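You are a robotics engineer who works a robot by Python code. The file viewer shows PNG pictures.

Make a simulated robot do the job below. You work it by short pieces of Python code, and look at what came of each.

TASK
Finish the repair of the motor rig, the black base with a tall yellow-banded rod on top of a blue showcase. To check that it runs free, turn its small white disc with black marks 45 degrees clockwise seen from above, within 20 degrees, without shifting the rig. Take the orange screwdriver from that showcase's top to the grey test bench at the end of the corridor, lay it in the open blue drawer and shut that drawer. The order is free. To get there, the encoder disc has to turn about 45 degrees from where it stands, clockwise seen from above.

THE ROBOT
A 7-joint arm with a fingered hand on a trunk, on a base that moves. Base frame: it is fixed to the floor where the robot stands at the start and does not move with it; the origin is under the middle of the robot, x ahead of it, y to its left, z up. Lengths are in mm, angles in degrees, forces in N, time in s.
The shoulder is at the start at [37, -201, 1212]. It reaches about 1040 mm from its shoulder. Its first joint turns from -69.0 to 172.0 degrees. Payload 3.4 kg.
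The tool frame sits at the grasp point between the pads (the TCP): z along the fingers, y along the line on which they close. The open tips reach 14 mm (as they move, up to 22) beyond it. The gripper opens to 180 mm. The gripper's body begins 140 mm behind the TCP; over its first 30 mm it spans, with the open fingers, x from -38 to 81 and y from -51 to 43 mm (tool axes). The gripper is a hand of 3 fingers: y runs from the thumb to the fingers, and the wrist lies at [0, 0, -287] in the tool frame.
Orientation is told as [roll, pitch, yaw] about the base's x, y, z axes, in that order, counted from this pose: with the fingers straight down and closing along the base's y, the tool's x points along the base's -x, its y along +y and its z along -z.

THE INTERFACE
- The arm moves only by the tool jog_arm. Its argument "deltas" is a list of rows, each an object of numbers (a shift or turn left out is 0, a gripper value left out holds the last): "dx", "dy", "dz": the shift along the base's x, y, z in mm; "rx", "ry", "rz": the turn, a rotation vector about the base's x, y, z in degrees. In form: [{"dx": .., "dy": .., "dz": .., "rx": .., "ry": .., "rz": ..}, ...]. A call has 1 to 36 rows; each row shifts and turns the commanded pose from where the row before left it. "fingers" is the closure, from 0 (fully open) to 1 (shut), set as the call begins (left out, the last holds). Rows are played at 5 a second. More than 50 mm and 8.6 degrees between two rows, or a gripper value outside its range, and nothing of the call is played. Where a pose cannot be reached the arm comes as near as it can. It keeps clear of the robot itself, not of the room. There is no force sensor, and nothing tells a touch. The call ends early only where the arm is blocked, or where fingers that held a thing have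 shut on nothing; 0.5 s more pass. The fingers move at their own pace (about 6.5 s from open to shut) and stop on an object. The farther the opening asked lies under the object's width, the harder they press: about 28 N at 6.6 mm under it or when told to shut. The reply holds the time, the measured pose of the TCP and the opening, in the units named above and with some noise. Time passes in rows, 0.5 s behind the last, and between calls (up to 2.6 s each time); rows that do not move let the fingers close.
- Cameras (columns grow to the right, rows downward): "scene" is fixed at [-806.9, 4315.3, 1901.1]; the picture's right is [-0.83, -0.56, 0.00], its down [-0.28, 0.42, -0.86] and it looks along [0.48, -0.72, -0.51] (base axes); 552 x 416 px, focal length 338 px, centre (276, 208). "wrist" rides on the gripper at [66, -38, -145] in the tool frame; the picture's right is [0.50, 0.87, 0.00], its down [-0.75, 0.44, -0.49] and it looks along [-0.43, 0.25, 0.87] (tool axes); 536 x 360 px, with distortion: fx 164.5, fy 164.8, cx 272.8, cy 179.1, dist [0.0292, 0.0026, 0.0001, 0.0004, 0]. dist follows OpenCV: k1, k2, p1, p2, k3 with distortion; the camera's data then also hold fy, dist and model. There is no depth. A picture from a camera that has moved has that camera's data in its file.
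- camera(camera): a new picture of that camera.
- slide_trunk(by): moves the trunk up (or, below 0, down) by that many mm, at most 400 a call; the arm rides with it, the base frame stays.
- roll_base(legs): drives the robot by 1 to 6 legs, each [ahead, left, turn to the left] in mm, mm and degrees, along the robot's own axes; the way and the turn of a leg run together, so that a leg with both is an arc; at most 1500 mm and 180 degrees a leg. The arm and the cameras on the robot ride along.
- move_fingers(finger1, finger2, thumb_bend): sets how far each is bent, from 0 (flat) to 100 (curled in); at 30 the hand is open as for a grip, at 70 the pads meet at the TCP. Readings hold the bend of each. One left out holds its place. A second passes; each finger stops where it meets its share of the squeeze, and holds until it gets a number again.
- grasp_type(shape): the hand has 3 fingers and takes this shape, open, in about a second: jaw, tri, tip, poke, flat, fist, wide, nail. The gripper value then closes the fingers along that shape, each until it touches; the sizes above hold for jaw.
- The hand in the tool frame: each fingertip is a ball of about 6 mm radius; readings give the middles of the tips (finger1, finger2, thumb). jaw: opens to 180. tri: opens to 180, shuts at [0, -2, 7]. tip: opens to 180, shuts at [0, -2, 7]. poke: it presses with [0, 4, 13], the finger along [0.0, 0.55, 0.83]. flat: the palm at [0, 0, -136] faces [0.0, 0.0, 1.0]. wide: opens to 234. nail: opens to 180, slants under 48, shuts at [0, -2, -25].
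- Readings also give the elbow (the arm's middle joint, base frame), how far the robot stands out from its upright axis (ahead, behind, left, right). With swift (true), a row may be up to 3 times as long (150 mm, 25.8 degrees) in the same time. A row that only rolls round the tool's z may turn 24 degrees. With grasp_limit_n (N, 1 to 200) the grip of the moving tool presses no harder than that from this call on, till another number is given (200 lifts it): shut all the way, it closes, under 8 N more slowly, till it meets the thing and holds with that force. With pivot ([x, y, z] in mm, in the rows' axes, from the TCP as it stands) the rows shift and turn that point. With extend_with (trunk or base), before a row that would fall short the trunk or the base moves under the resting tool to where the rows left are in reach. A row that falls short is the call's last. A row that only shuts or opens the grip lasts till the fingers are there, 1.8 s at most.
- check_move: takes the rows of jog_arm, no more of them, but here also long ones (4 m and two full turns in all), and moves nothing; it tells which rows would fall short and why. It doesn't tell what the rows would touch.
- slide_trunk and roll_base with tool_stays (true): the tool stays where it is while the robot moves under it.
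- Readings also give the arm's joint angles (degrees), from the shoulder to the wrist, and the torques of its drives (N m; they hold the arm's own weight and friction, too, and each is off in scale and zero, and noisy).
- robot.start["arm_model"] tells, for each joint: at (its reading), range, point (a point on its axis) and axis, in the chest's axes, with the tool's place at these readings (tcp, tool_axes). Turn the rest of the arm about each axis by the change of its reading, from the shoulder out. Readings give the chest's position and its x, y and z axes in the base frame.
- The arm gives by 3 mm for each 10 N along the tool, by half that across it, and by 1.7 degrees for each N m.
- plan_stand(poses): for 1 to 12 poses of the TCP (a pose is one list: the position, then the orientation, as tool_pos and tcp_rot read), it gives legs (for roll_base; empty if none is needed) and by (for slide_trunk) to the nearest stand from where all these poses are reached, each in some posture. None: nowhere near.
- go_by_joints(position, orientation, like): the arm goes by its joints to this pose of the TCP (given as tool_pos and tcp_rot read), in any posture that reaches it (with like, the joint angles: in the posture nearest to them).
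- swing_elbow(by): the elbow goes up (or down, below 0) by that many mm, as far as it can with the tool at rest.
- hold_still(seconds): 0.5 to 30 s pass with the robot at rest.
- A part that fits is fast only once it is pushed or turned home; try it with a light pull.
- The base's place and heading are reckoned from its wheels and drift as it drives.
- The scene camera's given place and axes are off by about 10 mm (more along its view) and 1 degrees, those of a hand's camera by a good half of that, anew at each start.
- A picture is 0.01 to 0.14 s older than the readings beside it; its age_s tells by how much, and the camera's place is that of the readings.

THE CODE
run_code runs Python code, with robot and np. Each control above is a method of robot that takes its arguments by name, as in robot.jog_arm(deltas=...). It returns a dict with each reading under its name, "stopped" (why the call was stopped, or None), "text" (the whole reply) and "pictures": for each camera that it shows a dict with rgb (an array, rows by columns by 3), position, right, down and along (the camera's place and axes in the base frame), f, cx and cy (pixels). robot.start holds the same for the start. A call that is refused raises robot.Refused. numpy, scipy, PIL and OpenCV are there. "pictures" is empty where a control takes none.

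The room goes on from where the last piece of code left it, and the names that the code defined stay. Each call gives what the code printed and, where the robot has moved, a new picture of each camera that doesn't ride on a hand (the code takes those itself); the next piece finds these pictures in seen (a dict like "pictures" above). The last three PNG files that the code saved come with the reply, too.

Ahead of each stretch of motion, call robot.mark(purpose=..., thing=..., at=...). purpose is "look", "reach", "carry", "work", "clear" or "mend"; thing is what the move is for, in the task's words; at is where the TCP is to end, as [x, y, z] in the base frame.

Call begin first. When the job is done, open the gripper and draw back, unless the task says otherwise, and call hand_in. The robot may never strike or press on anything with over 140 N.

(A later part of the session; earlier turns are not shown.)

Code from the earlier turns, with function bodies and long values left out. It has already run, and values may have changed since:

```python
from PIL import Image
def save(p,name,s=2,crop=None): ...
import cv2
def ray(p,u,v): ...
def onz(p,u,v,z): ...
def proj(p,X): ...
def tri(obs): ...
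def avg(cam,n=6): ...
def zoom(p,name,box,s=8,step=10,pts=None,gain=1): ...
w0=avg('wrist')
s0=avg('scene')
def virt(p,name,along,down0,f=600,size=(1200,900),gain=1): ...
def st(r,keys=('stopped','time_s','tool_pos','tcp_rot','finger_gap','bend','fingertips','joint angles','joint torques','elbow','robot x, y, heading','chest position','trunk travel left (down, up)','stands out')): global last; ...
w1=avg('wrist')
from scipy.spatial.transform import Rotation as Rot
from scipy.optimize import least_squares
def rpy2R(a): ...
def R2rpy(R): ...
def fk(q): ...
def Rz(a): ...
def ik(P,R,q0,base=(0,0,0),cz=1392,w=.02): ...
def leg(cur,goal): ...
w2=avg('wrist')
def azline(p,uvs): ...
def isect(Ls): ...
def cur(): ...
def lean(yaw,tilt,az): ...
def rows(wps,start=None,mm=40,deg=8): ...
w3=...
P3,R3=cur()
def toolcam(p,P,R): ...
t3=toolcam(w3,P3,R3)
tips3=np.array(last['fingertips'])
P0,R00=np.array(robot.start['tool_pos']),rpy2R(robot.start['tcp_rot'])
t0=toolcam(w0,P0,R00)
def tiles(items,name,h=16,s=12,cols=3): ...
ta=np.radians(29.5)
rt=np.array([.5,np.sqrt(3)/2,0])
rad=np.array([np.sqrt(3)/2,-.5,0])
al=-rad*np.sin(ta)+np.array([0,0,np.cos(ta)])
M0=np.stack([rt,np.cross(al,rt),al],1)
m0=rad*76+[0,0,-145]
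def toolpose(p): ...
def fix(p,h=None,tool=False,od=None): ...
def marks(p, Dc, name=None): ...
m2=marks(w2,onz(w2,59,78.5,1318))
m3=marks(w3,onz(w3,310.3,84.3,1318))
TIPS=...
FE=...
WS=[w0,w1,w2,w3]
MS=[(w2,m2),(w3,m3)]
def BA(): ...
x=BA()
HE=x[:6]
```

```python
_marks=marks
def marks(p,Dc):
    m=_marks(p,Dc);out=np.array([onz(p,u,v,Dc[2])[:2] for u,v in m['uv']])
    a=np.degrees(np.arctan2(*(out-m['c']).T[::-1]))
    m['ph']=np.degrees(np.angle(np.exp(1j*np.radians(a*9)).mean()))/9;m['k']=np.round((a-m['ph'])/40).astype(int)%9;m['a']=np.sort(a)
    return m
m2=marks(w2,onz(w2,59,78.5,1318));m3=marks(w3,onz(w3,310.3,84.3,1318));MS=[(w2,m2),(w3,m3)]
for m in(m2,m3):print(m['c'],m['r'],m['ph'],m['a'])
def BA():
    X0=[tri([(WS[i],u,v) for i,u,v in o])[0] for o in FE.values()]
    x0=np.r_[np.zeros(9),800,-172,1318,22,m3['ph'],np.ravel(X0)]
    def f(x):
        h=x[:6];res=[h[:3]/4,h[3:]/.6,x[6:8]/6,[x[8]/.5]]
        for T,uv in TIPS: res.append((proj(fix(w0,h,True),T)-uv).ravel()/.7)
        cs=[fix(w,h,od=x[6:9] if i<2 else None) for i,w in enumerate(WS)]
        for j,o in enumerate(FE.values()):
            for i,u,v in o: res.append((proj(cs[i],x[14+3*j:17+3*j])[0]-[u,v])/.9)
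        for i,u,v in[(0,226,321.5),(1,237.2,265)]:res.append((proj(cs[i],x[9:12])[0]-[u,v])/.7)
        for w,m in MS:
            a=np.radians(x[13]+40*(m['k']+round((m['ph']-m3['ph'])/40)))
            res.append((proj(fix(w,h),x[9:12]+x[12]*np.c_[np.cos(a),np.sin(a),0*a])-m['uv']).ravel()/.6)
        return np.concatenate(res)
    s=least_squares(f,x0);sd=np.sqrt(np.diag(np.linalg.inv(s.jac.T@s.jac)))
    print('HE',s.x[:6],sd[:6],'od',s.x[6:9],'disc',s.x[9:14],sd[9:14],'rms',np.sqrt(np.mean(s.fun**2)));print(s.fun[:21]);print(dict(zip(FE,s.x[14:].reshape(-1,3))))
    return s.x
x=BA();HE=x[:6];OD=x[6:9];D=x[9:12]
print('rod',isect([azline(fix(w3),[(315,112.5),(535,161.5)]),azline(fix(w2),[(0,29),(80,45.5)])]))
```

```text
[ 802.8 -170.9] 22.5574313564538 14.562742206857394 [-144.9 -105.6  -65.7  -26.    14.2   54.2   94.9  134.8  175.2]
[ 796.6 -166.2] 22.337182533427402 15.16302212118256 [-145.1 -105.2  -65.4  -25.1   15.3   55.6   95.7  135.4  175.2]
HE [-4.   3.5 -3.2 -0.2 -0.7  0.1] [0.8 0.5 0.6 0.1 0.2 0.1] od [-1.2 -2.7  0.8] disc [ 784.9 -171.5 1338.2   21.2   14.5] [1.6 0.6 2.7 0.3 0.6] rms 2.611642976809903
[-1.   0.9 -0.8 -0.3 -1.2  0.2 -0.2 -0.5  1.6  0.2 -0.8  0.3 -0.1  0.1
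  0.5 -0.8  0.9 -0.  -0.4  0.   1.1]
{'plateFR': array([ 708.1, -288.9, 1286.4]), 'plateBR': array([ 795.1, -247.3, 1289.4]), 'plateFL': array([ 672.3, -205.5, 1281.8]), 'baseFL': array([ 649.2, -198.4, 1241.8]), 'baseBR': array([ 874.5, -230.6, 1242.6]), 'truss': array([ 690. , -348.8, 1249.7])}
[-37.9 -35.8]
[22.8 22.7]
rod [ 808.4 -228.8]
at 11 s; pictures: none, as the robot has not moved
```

```python
def resid():
    cs=[fix(w,HE,od=OD if i<2 else None) for i,w in enumerate(WS)]
    for n,o in FE.items(): print(n,tri([(cs[i],u,v) for i,u,v in o]))
resid();FE.pop('truss')
x=BA();HE=x[:6];OD=x[6:9];D=x[9:12];resid()
ROD=isect([azline(fix(w3),[(315,112.5),(535,161.5)]),azline(fix(w2),[(0,29),(80,45.5)])]);print('rod',ROD,ROD-D[:2])
```

```text
plateFR (array([ 709.9, -289.6, 1287.7]), [0.4, 4.7, 5.0, 1.9])
plateBR (array([ 795.8, -247.8, 1292. ]), [1.0, 5.0, 5.0, 3.0])
plateFL (array([ 672.4, -205.2, 1282.9]), [2.4, 2.4])
baseFL (array([ 649.6, -199.1, 1242.3]), [2.3, 3.0, 3.2, 0.9])
baseBR (array([ 874.5, -230.6, 1242.4]), [0.2, 0.2])
truss (array([ 672. , -343.7, 1258. ]), [19.5, 8.4, 30.0, 24.6])
HE [-6.7  3.4 -4.2 -0.1  0.2  0.1] [0.8 0.5 0.6 0.1 0.3 0.1] od [-0.2  4.2  0.1] disc [ 790.6 -171.6 1329.7   21.9   14.8] [1.8 0.6 2.9 0.3 0.6] rms 0.45650805656807997
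[-1.7  0.9 -1.  -0.2  0.3  0.2 -0.   0.7  0.2 -0.4 -1.2  0.5  0.9  0.6
  0.3 -0.6  0.6  0.2  0.1  0.4  0.9]
{'plateFR': array([ 713.2, -291.4, 1275.3]), 'plateBR': array([ 803.4, -249.3, 1276.7]), 'plateFL': array([ 675.2, -206.3, 1274.1]), 'baseFL': array([ 651.9, -198.5, 1230.4]), 'baseBR': array([ 885.3, -232. , 1230.1])}
plateFR (array([ 713.7, -291.5, 1275.7]), [0.8, 1.0, 1.7, 0.9])
plateBR (array([ 803.4, -249.2, 1277.6]), [0.9, 1.4, 2.2, 1.3])
plateFL (array([ 675.2, -206.2, 1274.6]), [1.0, 1.0])
baseFL (array([ 651.9, -198.9, 1230. ]), [0.9, 1.4, 2.2, 1.2])
baseBR (array([ 885.2, -231.8, 1229.6]), [0.5, 0.5])
[-36.  -35.3]
[22.1 21.8]
rod [ 812.8 -230.8] [ 22.2 -59.2]
at 11 s; pictures: none, as the robot has not moved
```

```python
def clear(P,R,tip=51):
    out=[]
    for a in(30,150,270):
        e=np.array([np.cos(np.radians(a)),np.sin(np.radians(a)),0]);pl=[(tip,8,7),(tip+14,-17,9),(80,-72,13),(35,-140,14)]
        m=1e9
        for A,B in zip(pl,pl[1:]):
            for t in np.linspace(0,1,10):
                r_,z_,w_=np.array(A)*(1-t)+np.array(B)*t;X=P+R@(e*r_+[0,0,z_]);m=min(m,np.linalg.norm(X[:2]-ROD)-w_-8)
        out.append(m)
    for z_,w_ in((-140,45),(-200,50),(-287,60)):out.append(np.linalg.norm((P+R@[0,0,z_])[:2]-ROD)-w_-8)
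    return np.array(out)
Rg=lean(219,12,155);Re=Rz(-45)@Rg
for P,R in[(D-50*Rg[:,2],Rg),(D,Rg),(D,Rz(-22)@Rg),(D,Re),(D-50*Re[:,2],Re)]:print(clear(P,R),'cam',P+R@m0, 'tips z',[round((R@[37*np.cos(a),37*np.sin(a),7.8])[2],1) for a in np.radians([30,150,270])])
W2=D-45*Rg[:,2]
p,R=cur()
for t in np.linspace(0,1,5):print(clear(p*(1-t)+W2*t,Rg))
robot.mark(purpose='reach',thing='white disc of the motor rig',at=W2.tolist())
r=robot.jog_arm(deltas=rows([((p+W2)/2+[8,4,10],Rg),(W2,Rg,20)],start=toolpose(w3),mm=28));st(r)
w4=avg('wrist');save(w4,'w.png',2.5);print(toolpose(w4)[0],W2)
m4=marks(fix(w4),D);print(m4['c'],m4['r'],m4['ph'],m4['a']);MS.append((w4,m4))
x=BA()
```

```text
[ 58.9  35.8 104.1  42.5  48.7  55.4] cam [ 781.2  -83.6 1519.3] tips z [np.float64(-1.3), np.float64(-7.1), np.float64(-14.5)]
[55.8 25.5 95.6 33.4 39.4 45.8] cam [ 790.6  -88.  1470.4] tips z [np.float64(-1.3), np.float64(-7.1), np.float64(-14.5)]
[39.9 44.6 96.7 37.8 44.9 52.5] cam [ 821.9  -94.1 1470.4] tips z [np.float64(-1.3), np.float64(-7.1), np.float64(-14.5)]
[19.5 62.6 93.6 39.3 46.8 54.9] cam [ 849.7 -112.5 1470.4] tips z [np.float64(-1.3), np.float64(-7.1), np.float64(-14.5)]
[ 26.1  70.7 103.8  49.7  57.2  65.3] cam [ 846.2 -102.7 1519.3] tips z [np.float64(-1.3), np.float64(-7.1), np.float64(-14.5)]
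[ 61.7 135.9 160.  110.7 118.  125.8]
[ 49.2 109.5 140.8  89.   96.4 104.4]
[ 44.2  83.5 124.2  69.3  76.8  84.8]
[ 47.   58.2 111.3  52.9  60.1  67.8]
[ 58.7  34.8 103.2  41.6  47.8  54.4]
stopped : None
time_s : 14.0
tool_pos : [780.4, -166.7, 1376.2]
tcp_rot : [10.6, 5.2, -140.8]
finger_gap : 89.6
bend : [50.0, 50.0, 50.0]
fingertips : [[43.4, 26.5, 8.0], [-43.9, 26.3, 7.7], [0.8, -51.4, 7.7]]
joint angles : [-13.1, 124.6, 0.4, 51.5, -66.7, 98.1, -71.2]
joint torques : [10.96, 21.79, 6.58, -5.11, 0.67, 0.01, 0.06]
elbow : [572.6, -464.1, 1599.9]
robot x, y, heading : [58.1, -573.1, 90.8]
chest position : [65.6, -570.5, 1391.6]
trunk travel left (down, up) : [-498.0, 45.0]
stands out : [507.0, 267.0, 254.0, 802.0]
[ 780.8 -166.4 1376.3] [ 782.1 -167.7 1373.7]
[ 791.6 -171.2] 21.844866067596655 14.569978793672085 [-145.4 -105.6  -65.4  -25.2   14.7   54.5   94.5  134.6  174.5]
HE [-7.   3.3 -4.3 -0.2  0.3  0.2] [0.5 0.4 0.6 0.1 0.1 0.1] od [-0.1  4.   0.1] disc [ 791.7 -171.8 1328.    22.    14.7] [0.4 0.4 0.9 0.2 0.4] rms 0.42534124495270553
[-1.8  0.8 -1.1 -0.3  0.5  0.3 -0.   0.7  0.2 -0.5 -1.4  0.6  1.   0.6
  0.4 -0.6  0.5  0.3  0.1  0.4  1. ]
{'plateFR': array([ 713.7, -291.9, 1273.9]), 'plateBR': array([ 804.4, -249.8, 1275. ]), 'plateFL': array([ 675.7, -206.5, 1272.6]), 'baseFL': array([ 652.4, -198.7, 1228.9]), 'baseBR': array([ 887.1, -232.5, 1227.6])}
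at 14 s; pictures: scene, w.png
```

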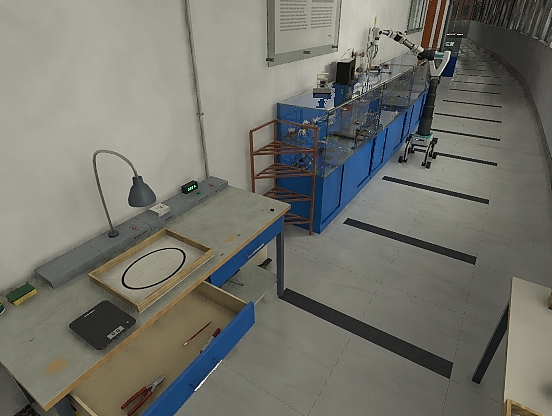

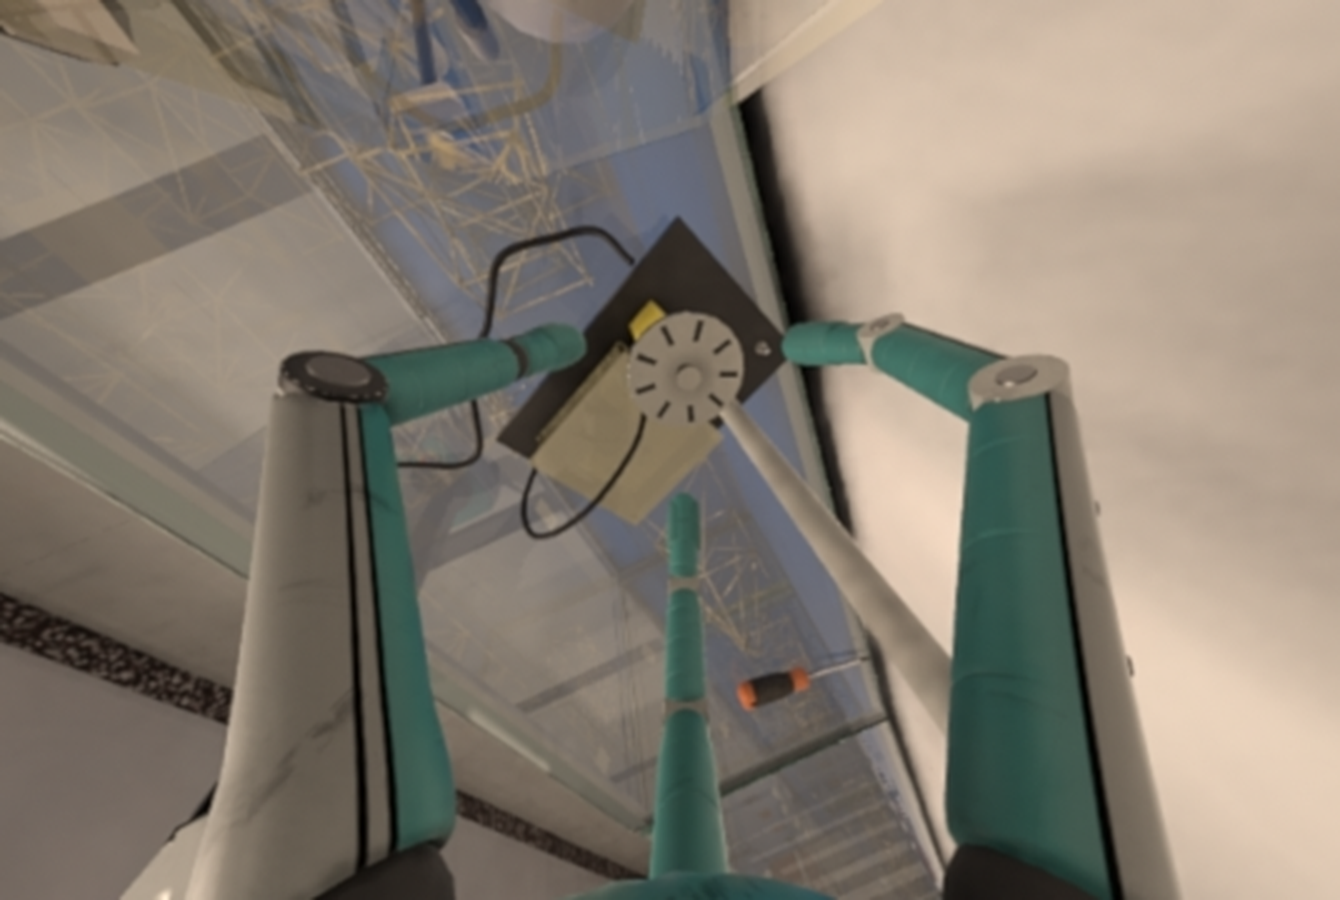

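```python
HE=x[:6];OD=x[6:9];D=x[9:12]
zoom(w4,'a.png',(190,80,330,225),8,gain=1.5)
c2,c3,c4=fix(w2),fix(w3),fix(w4)
L3=np.array([(294.3,100),(293.8,108),(291,115),(285,123),(278,130),(270,136),(262,140.5),(255,141)])
L2=np.array([(87,84),(98,87.3),(110,90.5),(120,92),(130,93.5),(140,94),(147,93)])
def dens(L): return np.concatenate([np.linspace(a,b,30) for a,b in zip(L,L[1:])])
L2,L3=dens(L2),dens(L3)
for uv in [(642,420),(637,440),(622,470),(600,497),(570,525),(535,535),(523,510),(533,472)]:
    o,d=ray(c4,uv[0]/2.5-.5,uv[1]/2.5-.5);X=np.array([o+d*(z-o[2])/d[2] for z in np.arange(1260,1380,1.)])
    e3=np.linalg.norm(proj(c3,X)[:,None]-L3,axis=2).min(1);e2=np.linalg.norm(proj(c2,X)[:,None]-L2,axis=2).min(1)
    i=np.argmin(e3**2+e2**2);v=X[i]-D;print(X[i],round(e3[i],1),round(e2[i],1),'r',round(np.hypot(*v[:2])),'az',round(np.degrees(np.arctan2(v[1],v[0]))%360))
```

```text
[ 760.2 -190.4 1316. ] 0.7 4.2 r 37 az 210
[ 753.5 -196.2 1324. ] 0.5 4.9 r 45 az 212
[ 741.1 -200.5 1339. ] 0.1 3.5 r 58 az 210
[ 727.1 -202.3 1351. ] 0.7 0.2 r 71 az 205
[ 707.6 -208.1 1354. ] 0.2 0.1 r 92 az 203
[ 683.3 -214.5 1340. ] 0.1 0.2 r 117 az 201
[ 670.9 -216.2 1308. ] 2.9 0.1 r 129 az 200
[ 673.  -216.1 1267. ] 7.8 1.7 r 127 az 200
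at 14 s; pictures: a.png
```

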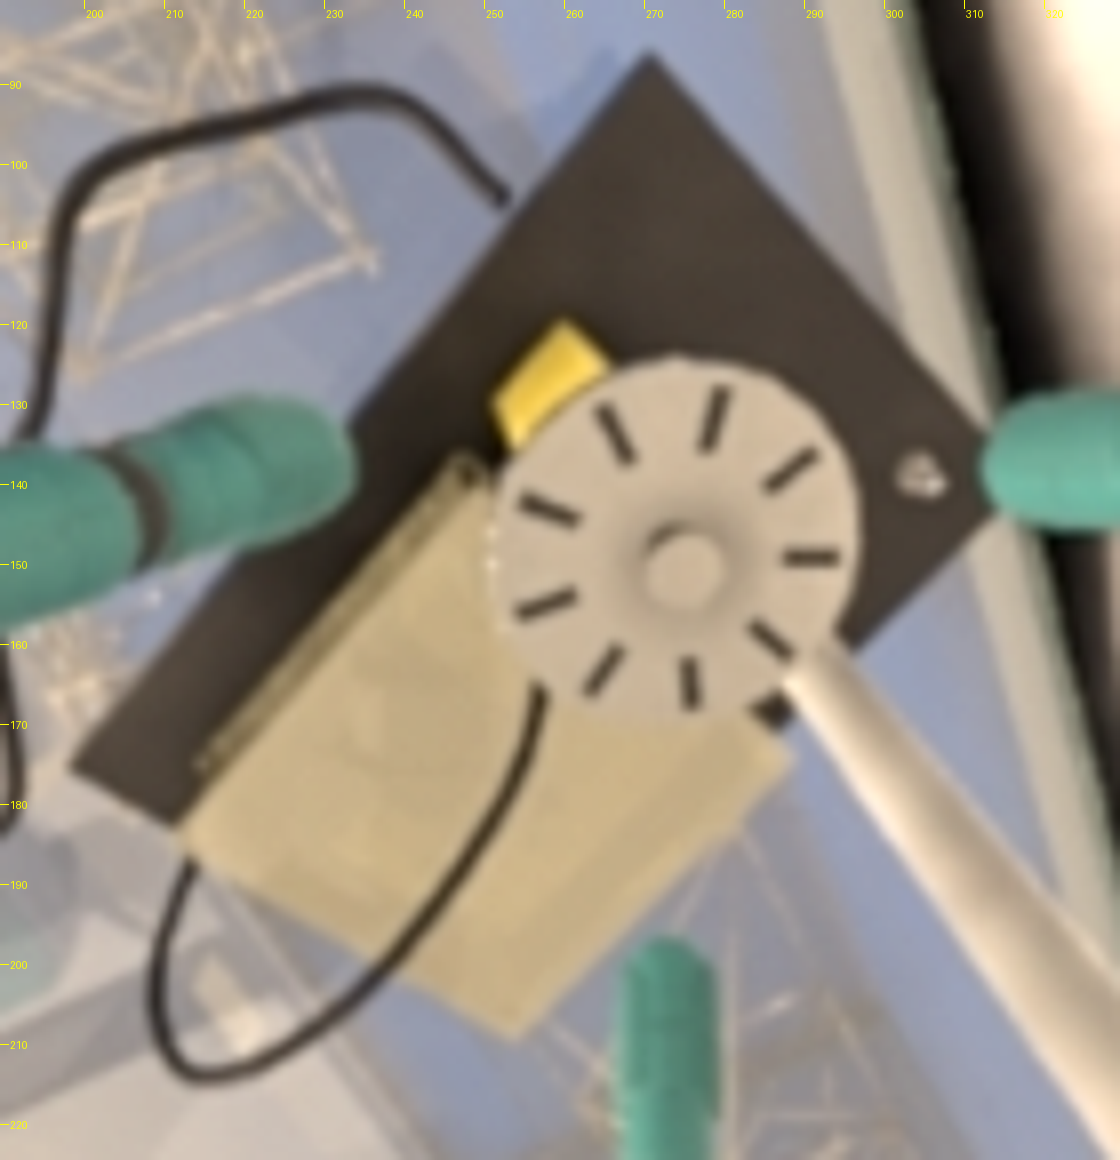

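```python
def rodedges(c,zs):
    out=[]
    for z in zs:
        v=ROD-c['position'][:2];v/=np.linalg.norm(v);n=np.array([-v[1],v[0]]);s=np.arange(-16,16,.25)
        uv=proj(c,np.c_[ROD+s[:,None]*n,np.full(len(s),z)]).astype('f4')
        out.append(cv2.remap(c['rgb'],uv[None,:,0],uv[None,:,1],cv2.INTER_CUBIC)[0])
    print(n);im=np.array(out);im[::4,64]=(255,0,0);return im
zs=np.arange(1480,1280,-.5)
Image.fromarray(np.hstack([rodedges(c,zs) for c in(c2,c3,c4)])).resize((1152,800)).save('a.png')
for y,tl,az in[(237,8,160),(237,8,140),(234,8,150),(239,8,150)]:
    Rg=lean(y,tl,az);Re=Rz(-44)@Rg
    print(y,tl,az,clear(D,Rg,45),clear(D,Re,45),D+Rg@m0,[round((Rg@[35*np.cos(a),35*np.sin(a),7.8])[2],1) for a in np.radians([30,150,270])])
```

```text
[-0.4  0.9]
[0.6 0.8]
[1.  0.2]
237 8 160 [60.   9.4 85.9 23.5 25.2 25.3] [35.3 45.2 90.9 29.  32.3 34.4] [ 776.9  -89.1 1468.5] [np.float64(-4.4), np.float64(-6.3), np.float64(-12.5)]
237 8 140 [65.6  9.3 85.6 27.  29.8 31.2] [35.  45.5 90.9 28.7 31.9 33.9] [ 780.6  -83.3 1465.2] [np.float64(-5.8), np.float64(-4.8), np.float64(-12.6)]
234 8 150 [61.3 12.2 86.6 25.5 27.8 28.6] [32.8 47.5 90.7 29.1 32.4 34.5] [ 782.4  -86.3 1467.2] [np.float64(-4.9), np.float64(-5.7), np.float64(-12.6)]
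239 8 150 [64.1  7.4 85.1 25.5 27.8 28.6] [36.7 43.8 91.  29.1 32.4 34.5] [ 775.9  -85.9 1466.4] [np.float64(-5.2), np.float64(-5.4), np.float64(-12.6)]
at 14 s; pictures: a.png
```

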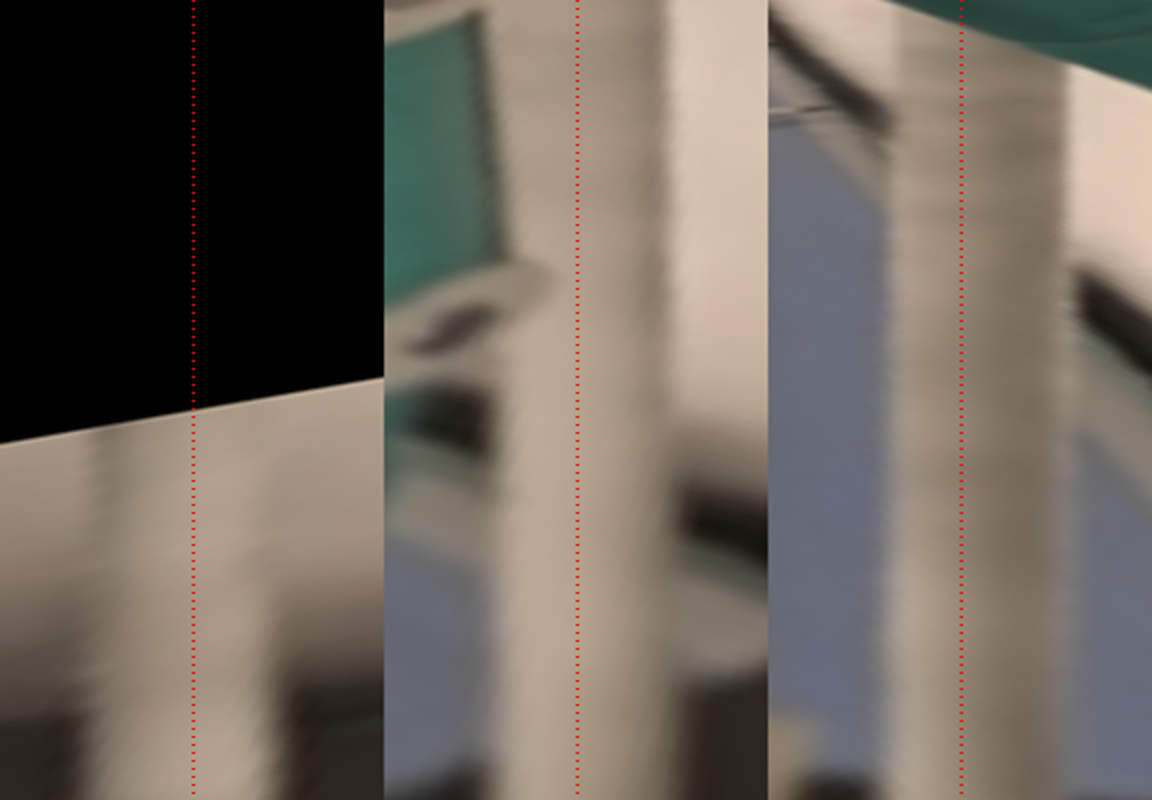

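```python
ROD=np.array([814,-230.5])
Rg=lean(237,8,145)
G=np.array([D[0]+1.5,D[1]-1,1330])
robot.mark(purpose='reach',thing='white disc of the motor rig',at=G.tolist())
r=robot.jog_arm(deltas=rows([(G-16*Rg[:,2],Rg,16),(G,Rg,8)],start=toolpose(w4)),fingers=0.56,grasp_limit_n=4);st(r)
w5=avg('wrist');P5,R5=toolpose(w5);print(P5,R2rpy(R5),G,R2rpy(Rg))
m5=marks(fix(w5),D);print(m5['c'],m5['r'],m5['ph'],m5['a']);MS.append((w5,m5))
x=BA()
print('tips',P5+np.array(last['fingertips'])@R5.T-x[9:12])
zoom(w5,'a.png',(180,80,360,240),7,gain=1.4,pts=proj(fix(w5,tool=True),last['fingertips']))
```

```text
stopped : None
time_s : 15.8
tool_pos : [792.0, -175.3, 1327.9]
tcp_rot : [8.3, -0.5, -123.1]
finger_gap : 78.5
bend : [52.0, 52.0, 53.0]
fingertips : [[40.0, 23.6, 7.1], [-40.4, 23.5, 6.7], [-0.1, -45.9, 7.8]]
joint angles : [-14.2, 119.5, 0.6, 50.5, -66.9, 97.2, -91.0]
joint torques : [10.74, 21.45, 6.53, -4.5, 0.64, -0.16, 0.08]
elbow : [592.6, -468.1, 1568.3]
robot x, y, heading : [58.1, -573.1, 90.8]
chest position : [65.1, -570.3, 1391.6]
trunk travel left (down, up) : [-498.0, 45.0]
stands out : [505.0, 267.0, 254.0, 817.0]
[ 792.8 -174.8 1329. ] [   8.2   -0.6 -123. ] [ 793.2 -172.8 1330. ] [   8.    -0.3 -123. ]
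[ 795.7 -181.8] 22.155212712080885 14.905037070184205 [-145.3 -106.   -65.3  -24.5   14.6   53.4   94.6  136.2  176.5]
HE [-1.3  2.8 -3.4 -0.7 -0.8  1.4] [0.4 0.4 0.6 0.1 0.1 0.1] od [-22.3   8.   -0.1] disc [ 793.9 -176.1 1328.5   22.    13.3] [0.3 0.4 0.8 0.1 0.4] rms 2.705569394700265
[-0.3  0.7 -0.9 -1.1 -1.4  2.3 -3.7  1.3 -0.1 -2.6 -1.   2.2  0.1 -0.2
  6.7 -2.4  1.8  1.   0.5 -0.4  5. ]
{'plateFR': array([ 711.1, -295.4, 1273.9]), 'plateBR': array([ 801.5, -254.6, 1277.5]), 'plateFL': array([ 675.4, -207.9, 1273.7]), 'baseFL': array([ 651.7, -199.4, 1228.1]), 'baseBR': array([ 884. , -238.7, 1228.5])}
tips [[ 41.1  21.6  -3.6]
 [ -2.7 -45.8  -2.4]
 [-38.4  25.2 -13.7]]
at 16 s; pictures: scene, a.png
```

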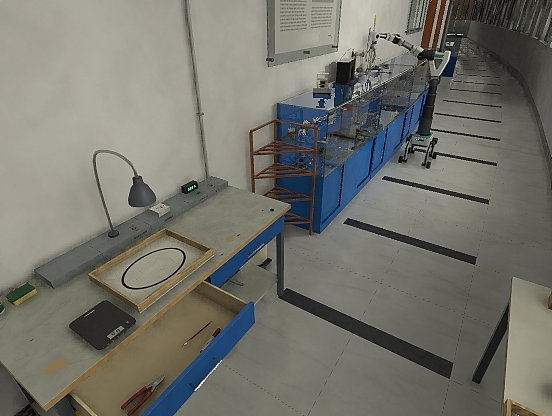

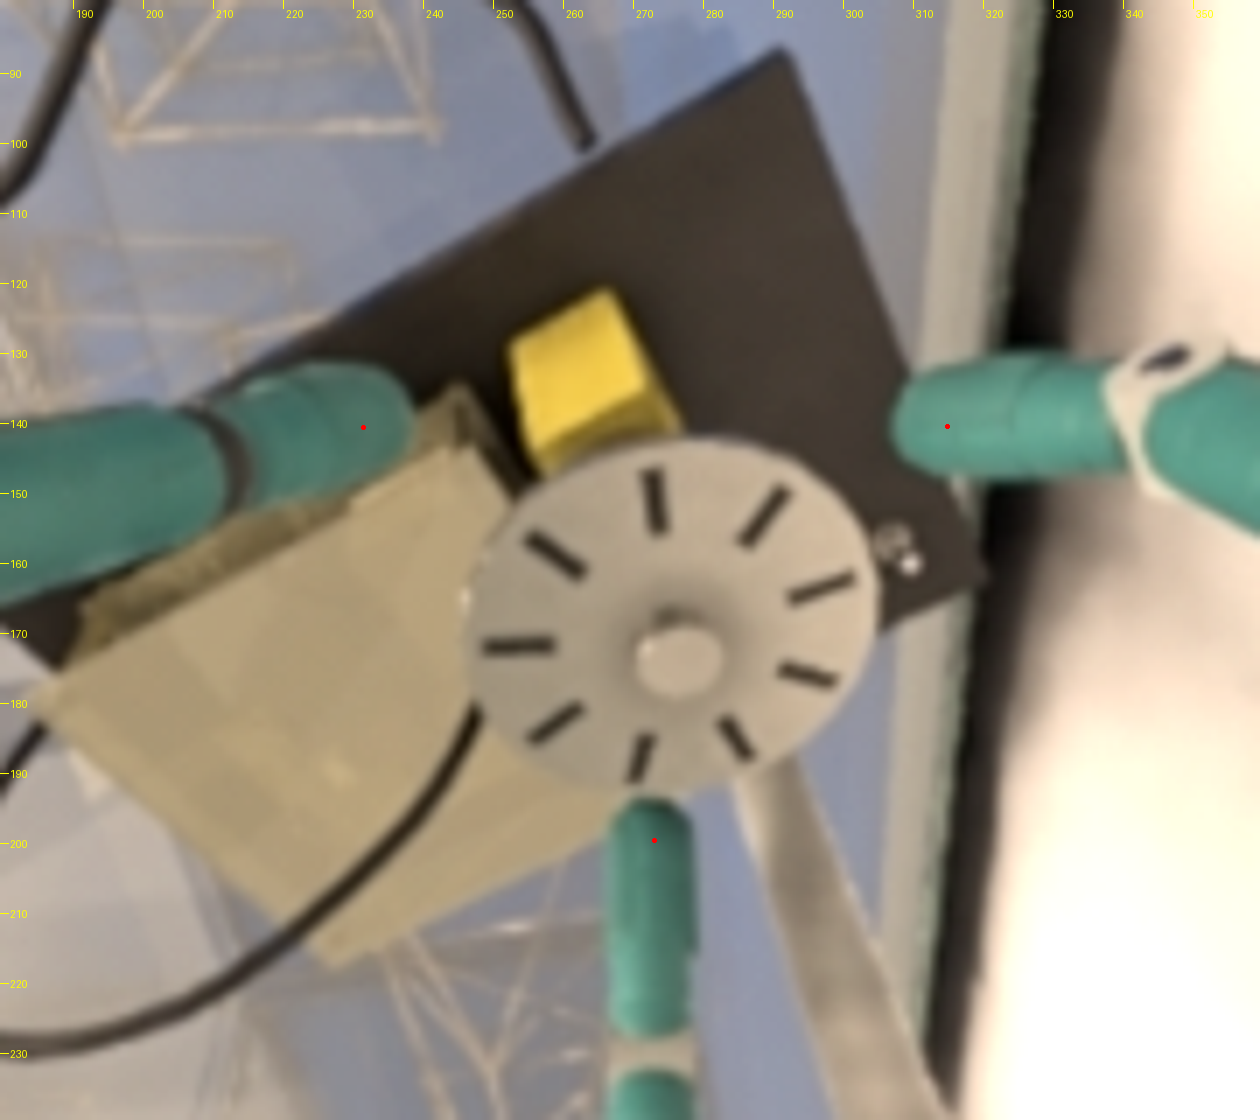

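```python
def topview(c,ctr,z,half=200,res=.5,gain=1.3):
    g=np.arange(-half,half,res);X,Y=np.meshgrid(g,g)
    W=np.stack([ctr[0]+X.ravel(),ctr[1]-Y.ravel(),np.full(X.size,z)],1)
    uv=proj(c,W).astype('f4');uv[(W-c['position'])@c['along']<10]=-99
    im=cv2.remap(c['rgb'],uv[:,0].reshape(X.shape),uv[:,1].reshape(X.shape),cv2.INTER_CUBIC)
    im=np.clip(im*float(gain),0,255).astype('uint8');n=int(50/res);im[::n,::3]=(255,0,0);im[::3,::n]=(255,0,0);return im
c5=fix(w5)
Image.fromarray(np.hstack([topview(c,(750,-150),1199,res=.6) for c in(c3,c4,c5)])).save('a.png')
Image.fromarray(np.hstack([topview(c,(750,-200),1229,half=150,res=.5) for c in(c3,c4,c5)])).save('b.png')
print('base BL',onz(c4,270.7,85.5,1229),onz(c5,291,86,1229))
print('plate FR',onz(c4,253.5,209.5,1274),onz(c5,227,218,1274))
print('cable end',onz(c4,252.5,104.5,1199),onz(c5,263.5,100.5,1199))
save(w5,'w.png',2.5)
```

```text
base BL [ 831.3 -114.2 1229. ] [ 831.9 -116.8 1229. ]
plate FR [ 715.5 -289.7 1274. ] [ 717.9 -295.4 1274. ]
cable end [ 795.3 -131.6 1199. ] [ 796.7 -135.9 1199. ]
at 16 s; pictures: b.png, w.png
```

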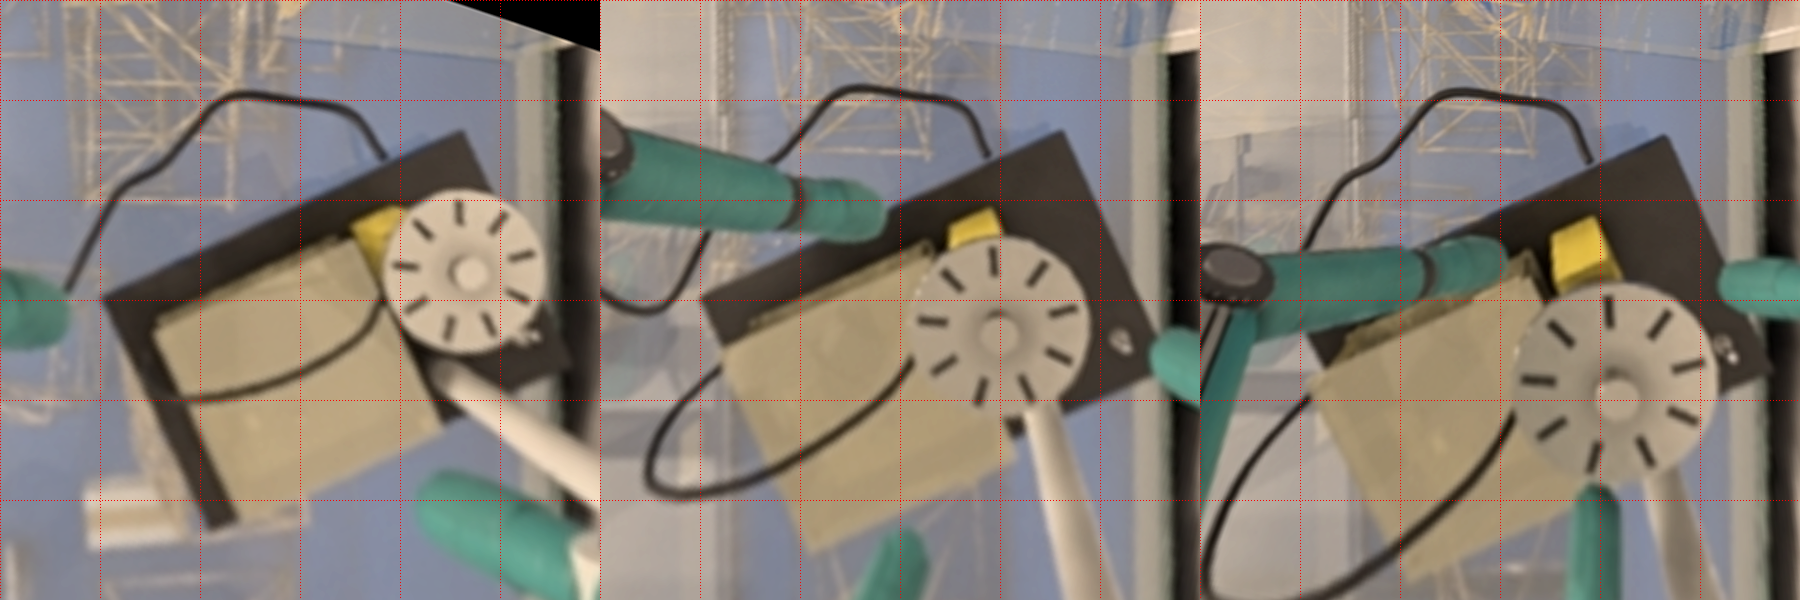

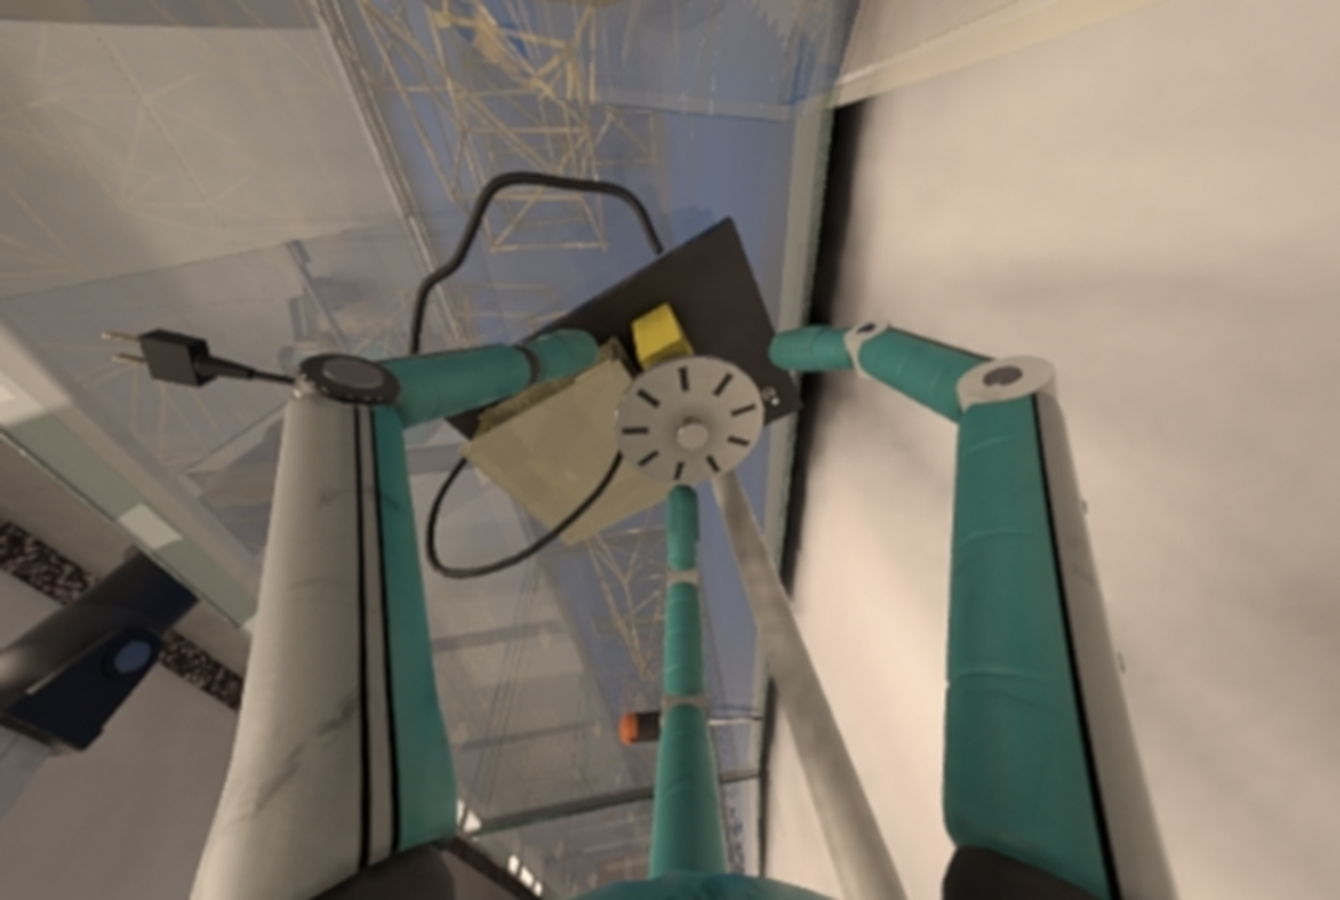

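```python
MS.pop()
s5=avg('scene')
zoom(s0,'/tmp/a.bmp',(355,5,425,80),10,gain=1.2);zoom(s5,'/tmp/b.bmp',(355,5,425,80),10,gain=1.2)
Image.fromarray(np.hstack([np.array(Image.open('/tmp/a.bmp')),np.array(Image.open('/tmp/b.bmp'))])).save('b.png')
def disc6(c,m):
    def f(a):
        an=np.radians(a[5]+40*m['k']);X=a[:3]+Rot.from_rotvec([a[3],a[4],0],degrees=True).apply(22*np.c_[np.cos(an),np.sin(an),0*an]);return (proj(c,X)-m['uv']).ravel()
    s=least_squares(f,np.r_[D,0,0,m['ph']]);return s.x,round(s.fun.std(),2)
print(disc6(c4,m4),disc6(c5,m5))
def armpts(r):
    Cc=np.array(r['chest axes']).T;return fk(r['joint angles'])[2]@Cc.T+r['chest position']
print(armpts(last))
for uv in [(728,480),(800,680),(878,890)]:
    o,d=ray(c5,uv[0]/2.5-.5,uv[1]/2.5-.5);print([o+d*(y-o[1])/d[1] for y in(-230,-240,-250)])
Image.fromarray(np.hstack([topview(c,(700,-150),1197,half=260,res=.65) for c in(c4,c5)])).save('a.png')
```

```text
(array([ 791.7, -171.8, 1328. ,   -0.3,   -0. ,   14.5]), np.float64(0.04)) (array([ 795.2, -179.6, 1332. ,    3.1,    1.6,   14.6]), np.float64(0.04))
[[ 185.3 -549.9 1391.9]
 [ 260.2 -549.1 1391.7]
 [ 360.6 -533.9 1446.6]
 [ 594.3 -467.2 1567.1]
 [ 677.6 -389.2 1597.3]
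 [ 753.8 -151.3 1616.2]
 [ 760.2 -156.  1561.8]]
[array([ 816.8, -230. , 1305.2]), array([ 819.6, -240. , 1293. ]), array([ 822.3, -250. , 1280.8])]
[array([ 817.6, -230. , 1407.8]), array([ 820.4, -240. , 1403.1]), array([ 823.3, -250. , 1398.4])]
[array([ 818.3, -230. , 1452.4]), array([ 821.2, -240. , 1451. ]), array([ 824.1, -250. , 1449.6])]
at 16 s; pictures: b.png, a.png
```

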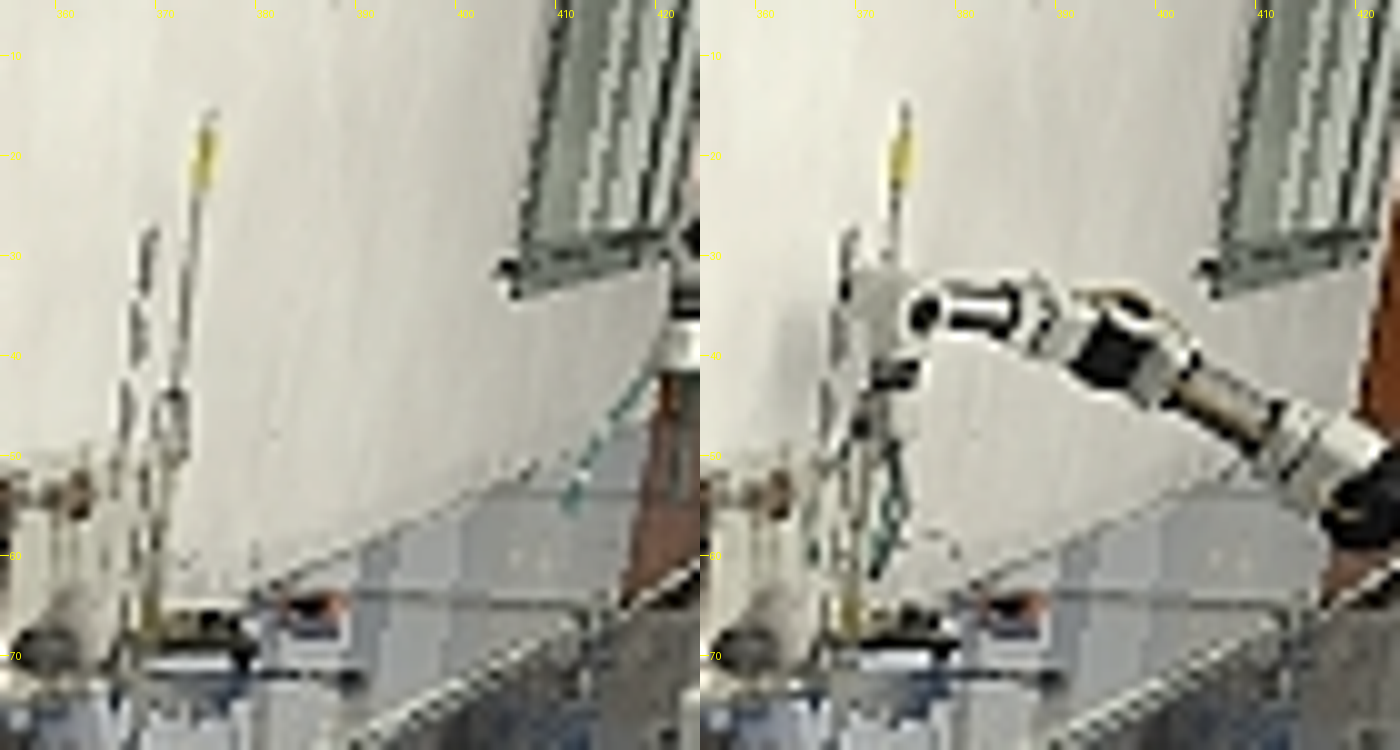

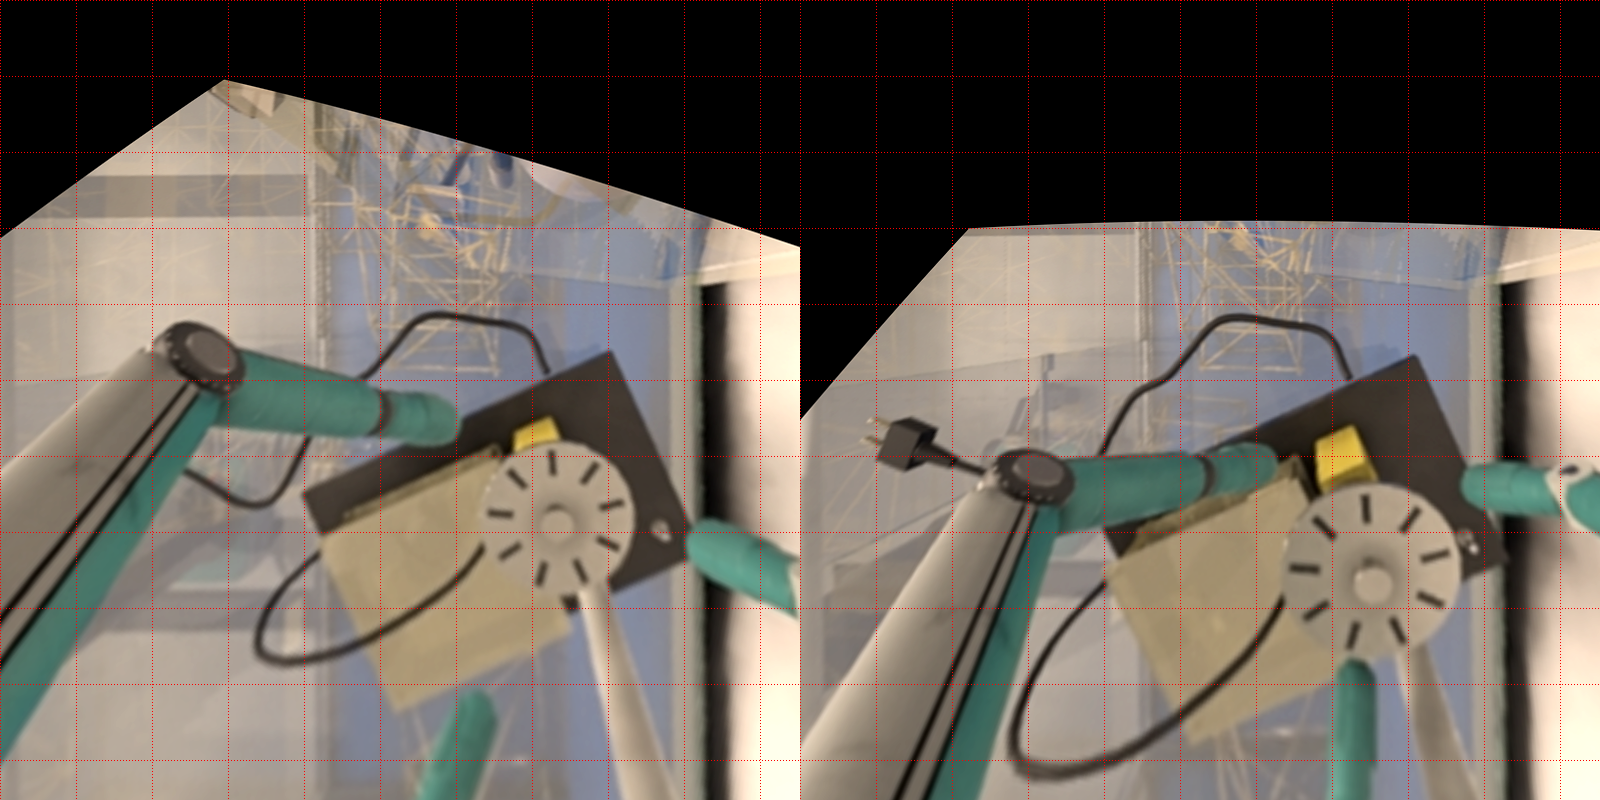

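```python
Ra=lean(237,15.5,150);Rb=lean(237,27,170)
A=np.array([791.5,-173,1343]);B=np.array([768,-172,1368])
rr=rows([(A,Ra,1.3),(B,Rb,9)],start=toolpose(w5));print(len(rr))
t=robot.check_move(deltas=rr)['text'];print(t)
if t.startswith('every'):
    robot.mark(purpose='mend',thing='motor rig',at=B.tolist())
    r=robot.jog_arm(deltas=rr);st(r)
    w6=avg('wrist');c6=fix(w6);print(toolpose(w6)[0])
    save(w6,'w.png',2.5)
    m6=marks(c6,D);print(m6['c'],m6['r'],m6['ph'],disc6(c6,m6));print(armpts(last))
    Image.fromarray(np.hstack([topview(c,(750,-200),1229,half=150,res=.5) for c in(c3,c4,c6)])).save('b.png')
```

```text
15
every row is in reach
fingertips at the last pose, as now bent (base frame): [[808.0, -151.0, 1377.0], [768.0, -219.0, 1363.0], [737.0, -149.0, 1340.0]]
stopped : None
time_s : 19.4
tool_pos : [766.8, -172.7, 1366.8]
tcp_rot : [25.1, 10.6, -120.3]
finger_gap : 78.5
bend : [52.0, 52.0, 53.0]
fingertips : [[40.0, 23.6, 7.1], [-40.4, 23.5, 6.7], [-0.1, -45.9, 7.8]]
joint angles : [-2.1, 126.0, -4.3, 74.0, -80.9, 90.6, -73.1]
joint torques : [9.63, 20.27, 7.66, -4.79, 0.28, -0.24, 0.08]
elbow : [566.7, -507.6, 1612.6]
robot x, y, heading : [58.0, -573.2, 90.8]
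chest position : [64.4, -571.3, 1392.3]
trunk travel left (down, up) : [-498.0, 45.0]
stands out : [505.0, 267.0, 254.0, 769.0]
[ 768.  -173.7 1368.3]
[ 793.5 -173.5] 22.070871592307913 14.70451683913939 (array([ 793. , -173. , 1329. ,    0.3,    0.4,   14.7]), np.float64(0.07))
[[ 184.6 -550.9 1392.6]
 [ 259.5 -550.1 1392.4]
 [ 353.  -546.4 1460.1]
 [ 572.1 -506.  1614.8]
 [ 625.7 -404.2 1641.4]
 [ 630.7 -154.1 1627.1]
 [ 655.7 -158.  1578.3]]
at 19 s; pictures: scene, w.png, b.png
```

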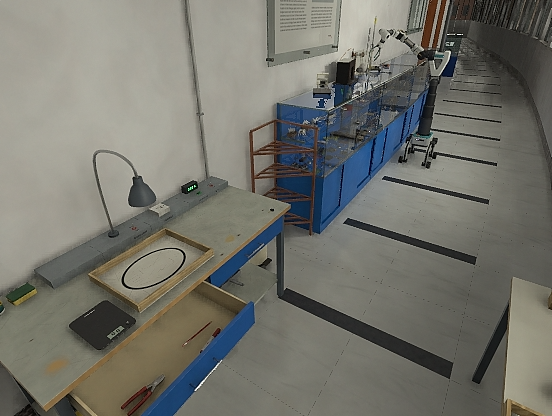

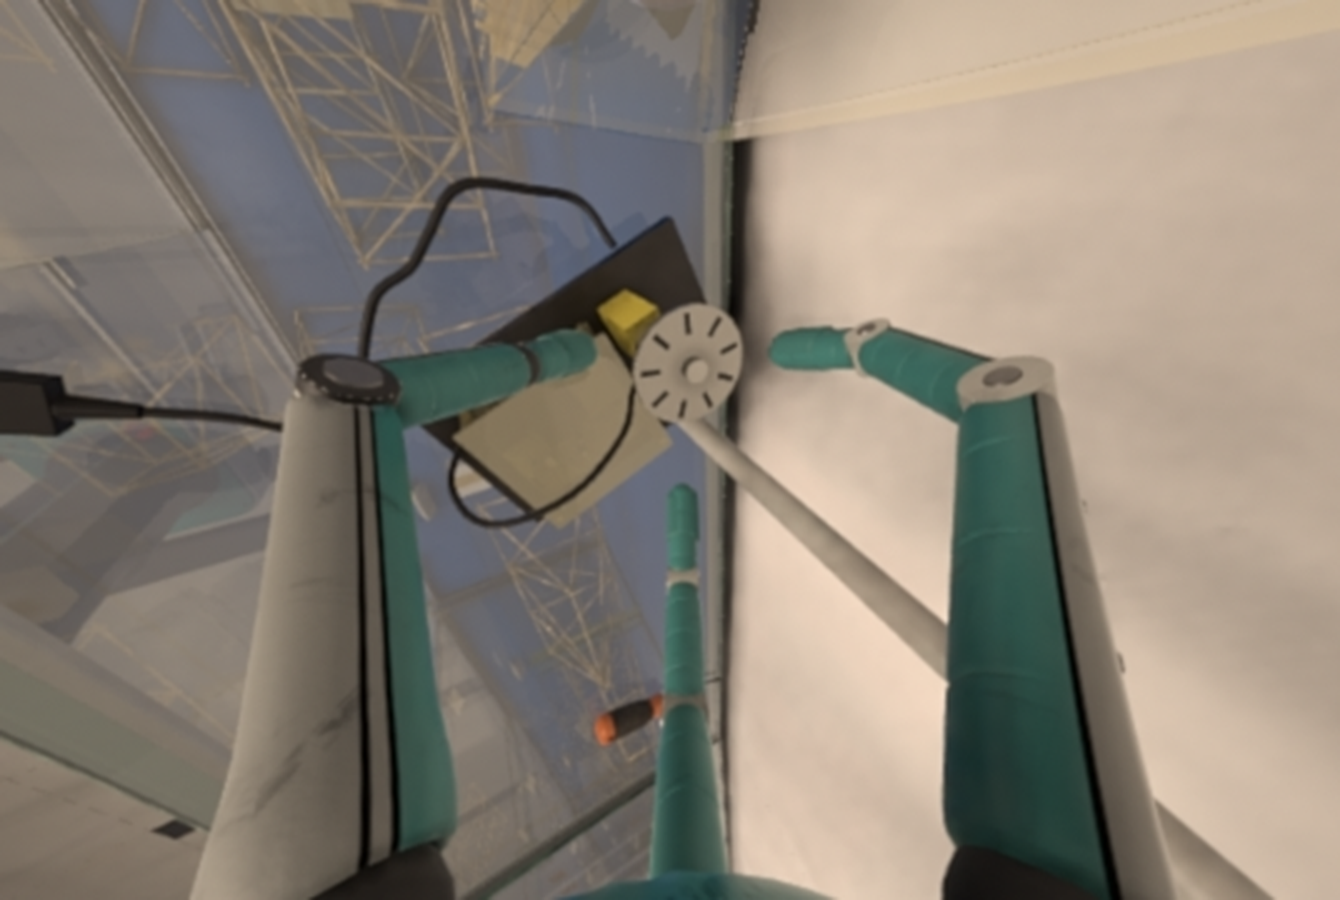

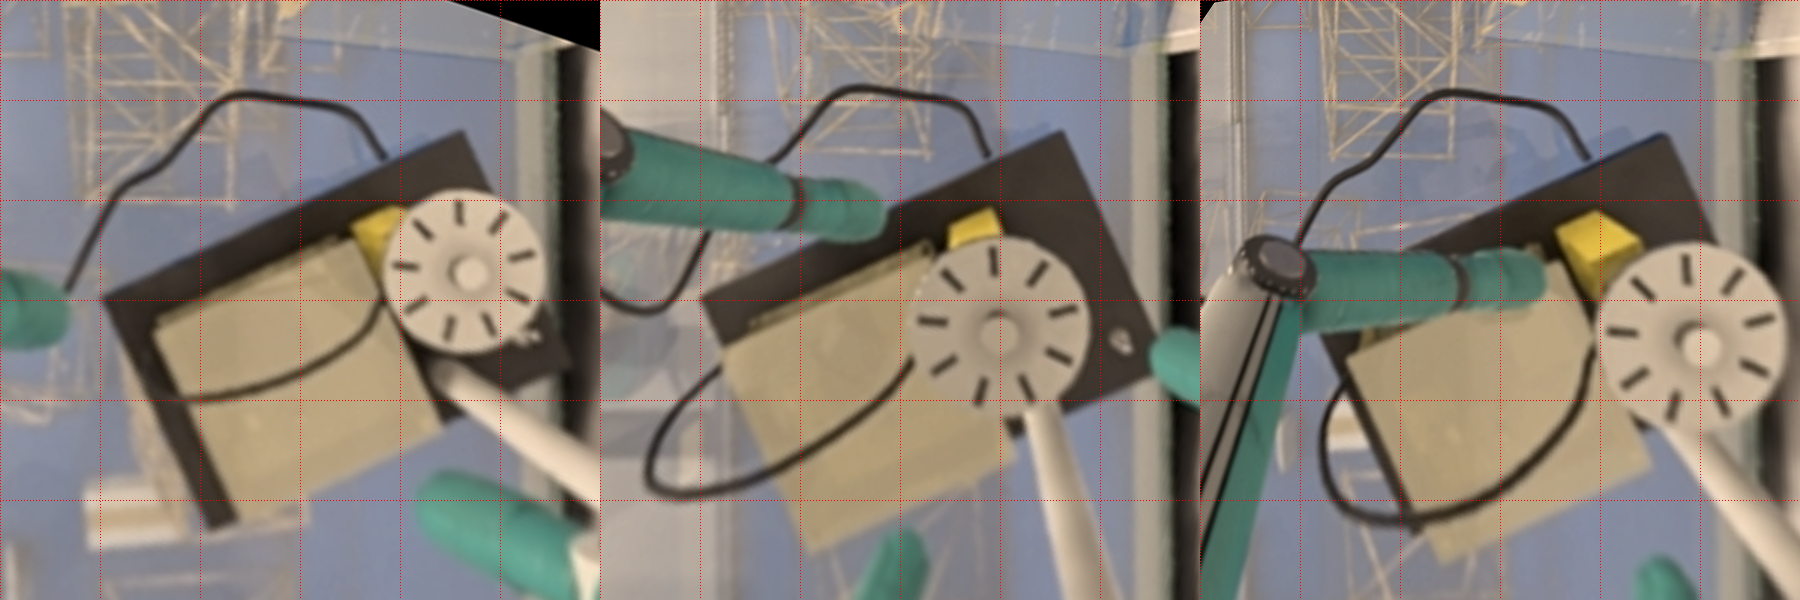

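```python
D=np.array([792.2,-172.3,1328.4])
robot.mark(purpose='reach',thing='white disc of the motor rig',at=[767,-172,1341])
r=robot.grasp_type(shape='poke');st(r)
w7=avg('wrist');c7=fix(w7);P7,R7=toolpose(w7);print(P7,P7+np.array(last['fingertips'])@R7.T)
save(w7,'w.png',2.5)
zoom(w7,'a.png',(210,100,340,220),8,gain=1.3,pts=proj(fix(w7,tool=True),last['fingertips']))
```

```text
stopped : None
time_s : 21.0
tool_pos : [766.7, -172.6, 1366.6]
tcp_rot : [25.0, 10.6, -120.3]
finger_gap : 0.0
bend : [74.0, 74.0, 70.0]
fingertips : [[13.9, 7.8, -43.7], [-11.9, 5.6, -41.0], [-0.4, 1.9, 6.9]]
joint angles : [-2.0, 126.0, -4.3, 74.0, -80.8, 90.6, -73.2]
joint torques : [9.62, 20.01, 7.73, -4.96, 0.35, -0.17, 0.01]
elbow : [566.7, -507.6, 1612.6]
robot x, y, heading : [58.1, -573.1, 90.8]
chest position : [64.6, -571.2, 1392.3]
trunk travel left (down, up) : [-498.0, 45.0]
stands out : [505.0, 267.0, 254.0, 756.0]
[ 768.  -173.6 1368.1] [[ 761.  -162.8 1412.8]
 [ 747.8 -183.8 1404.8]
 [ 772.3 -175.4 1362.7]]
at 21 s; pictures: scene, w.png, a.png
```

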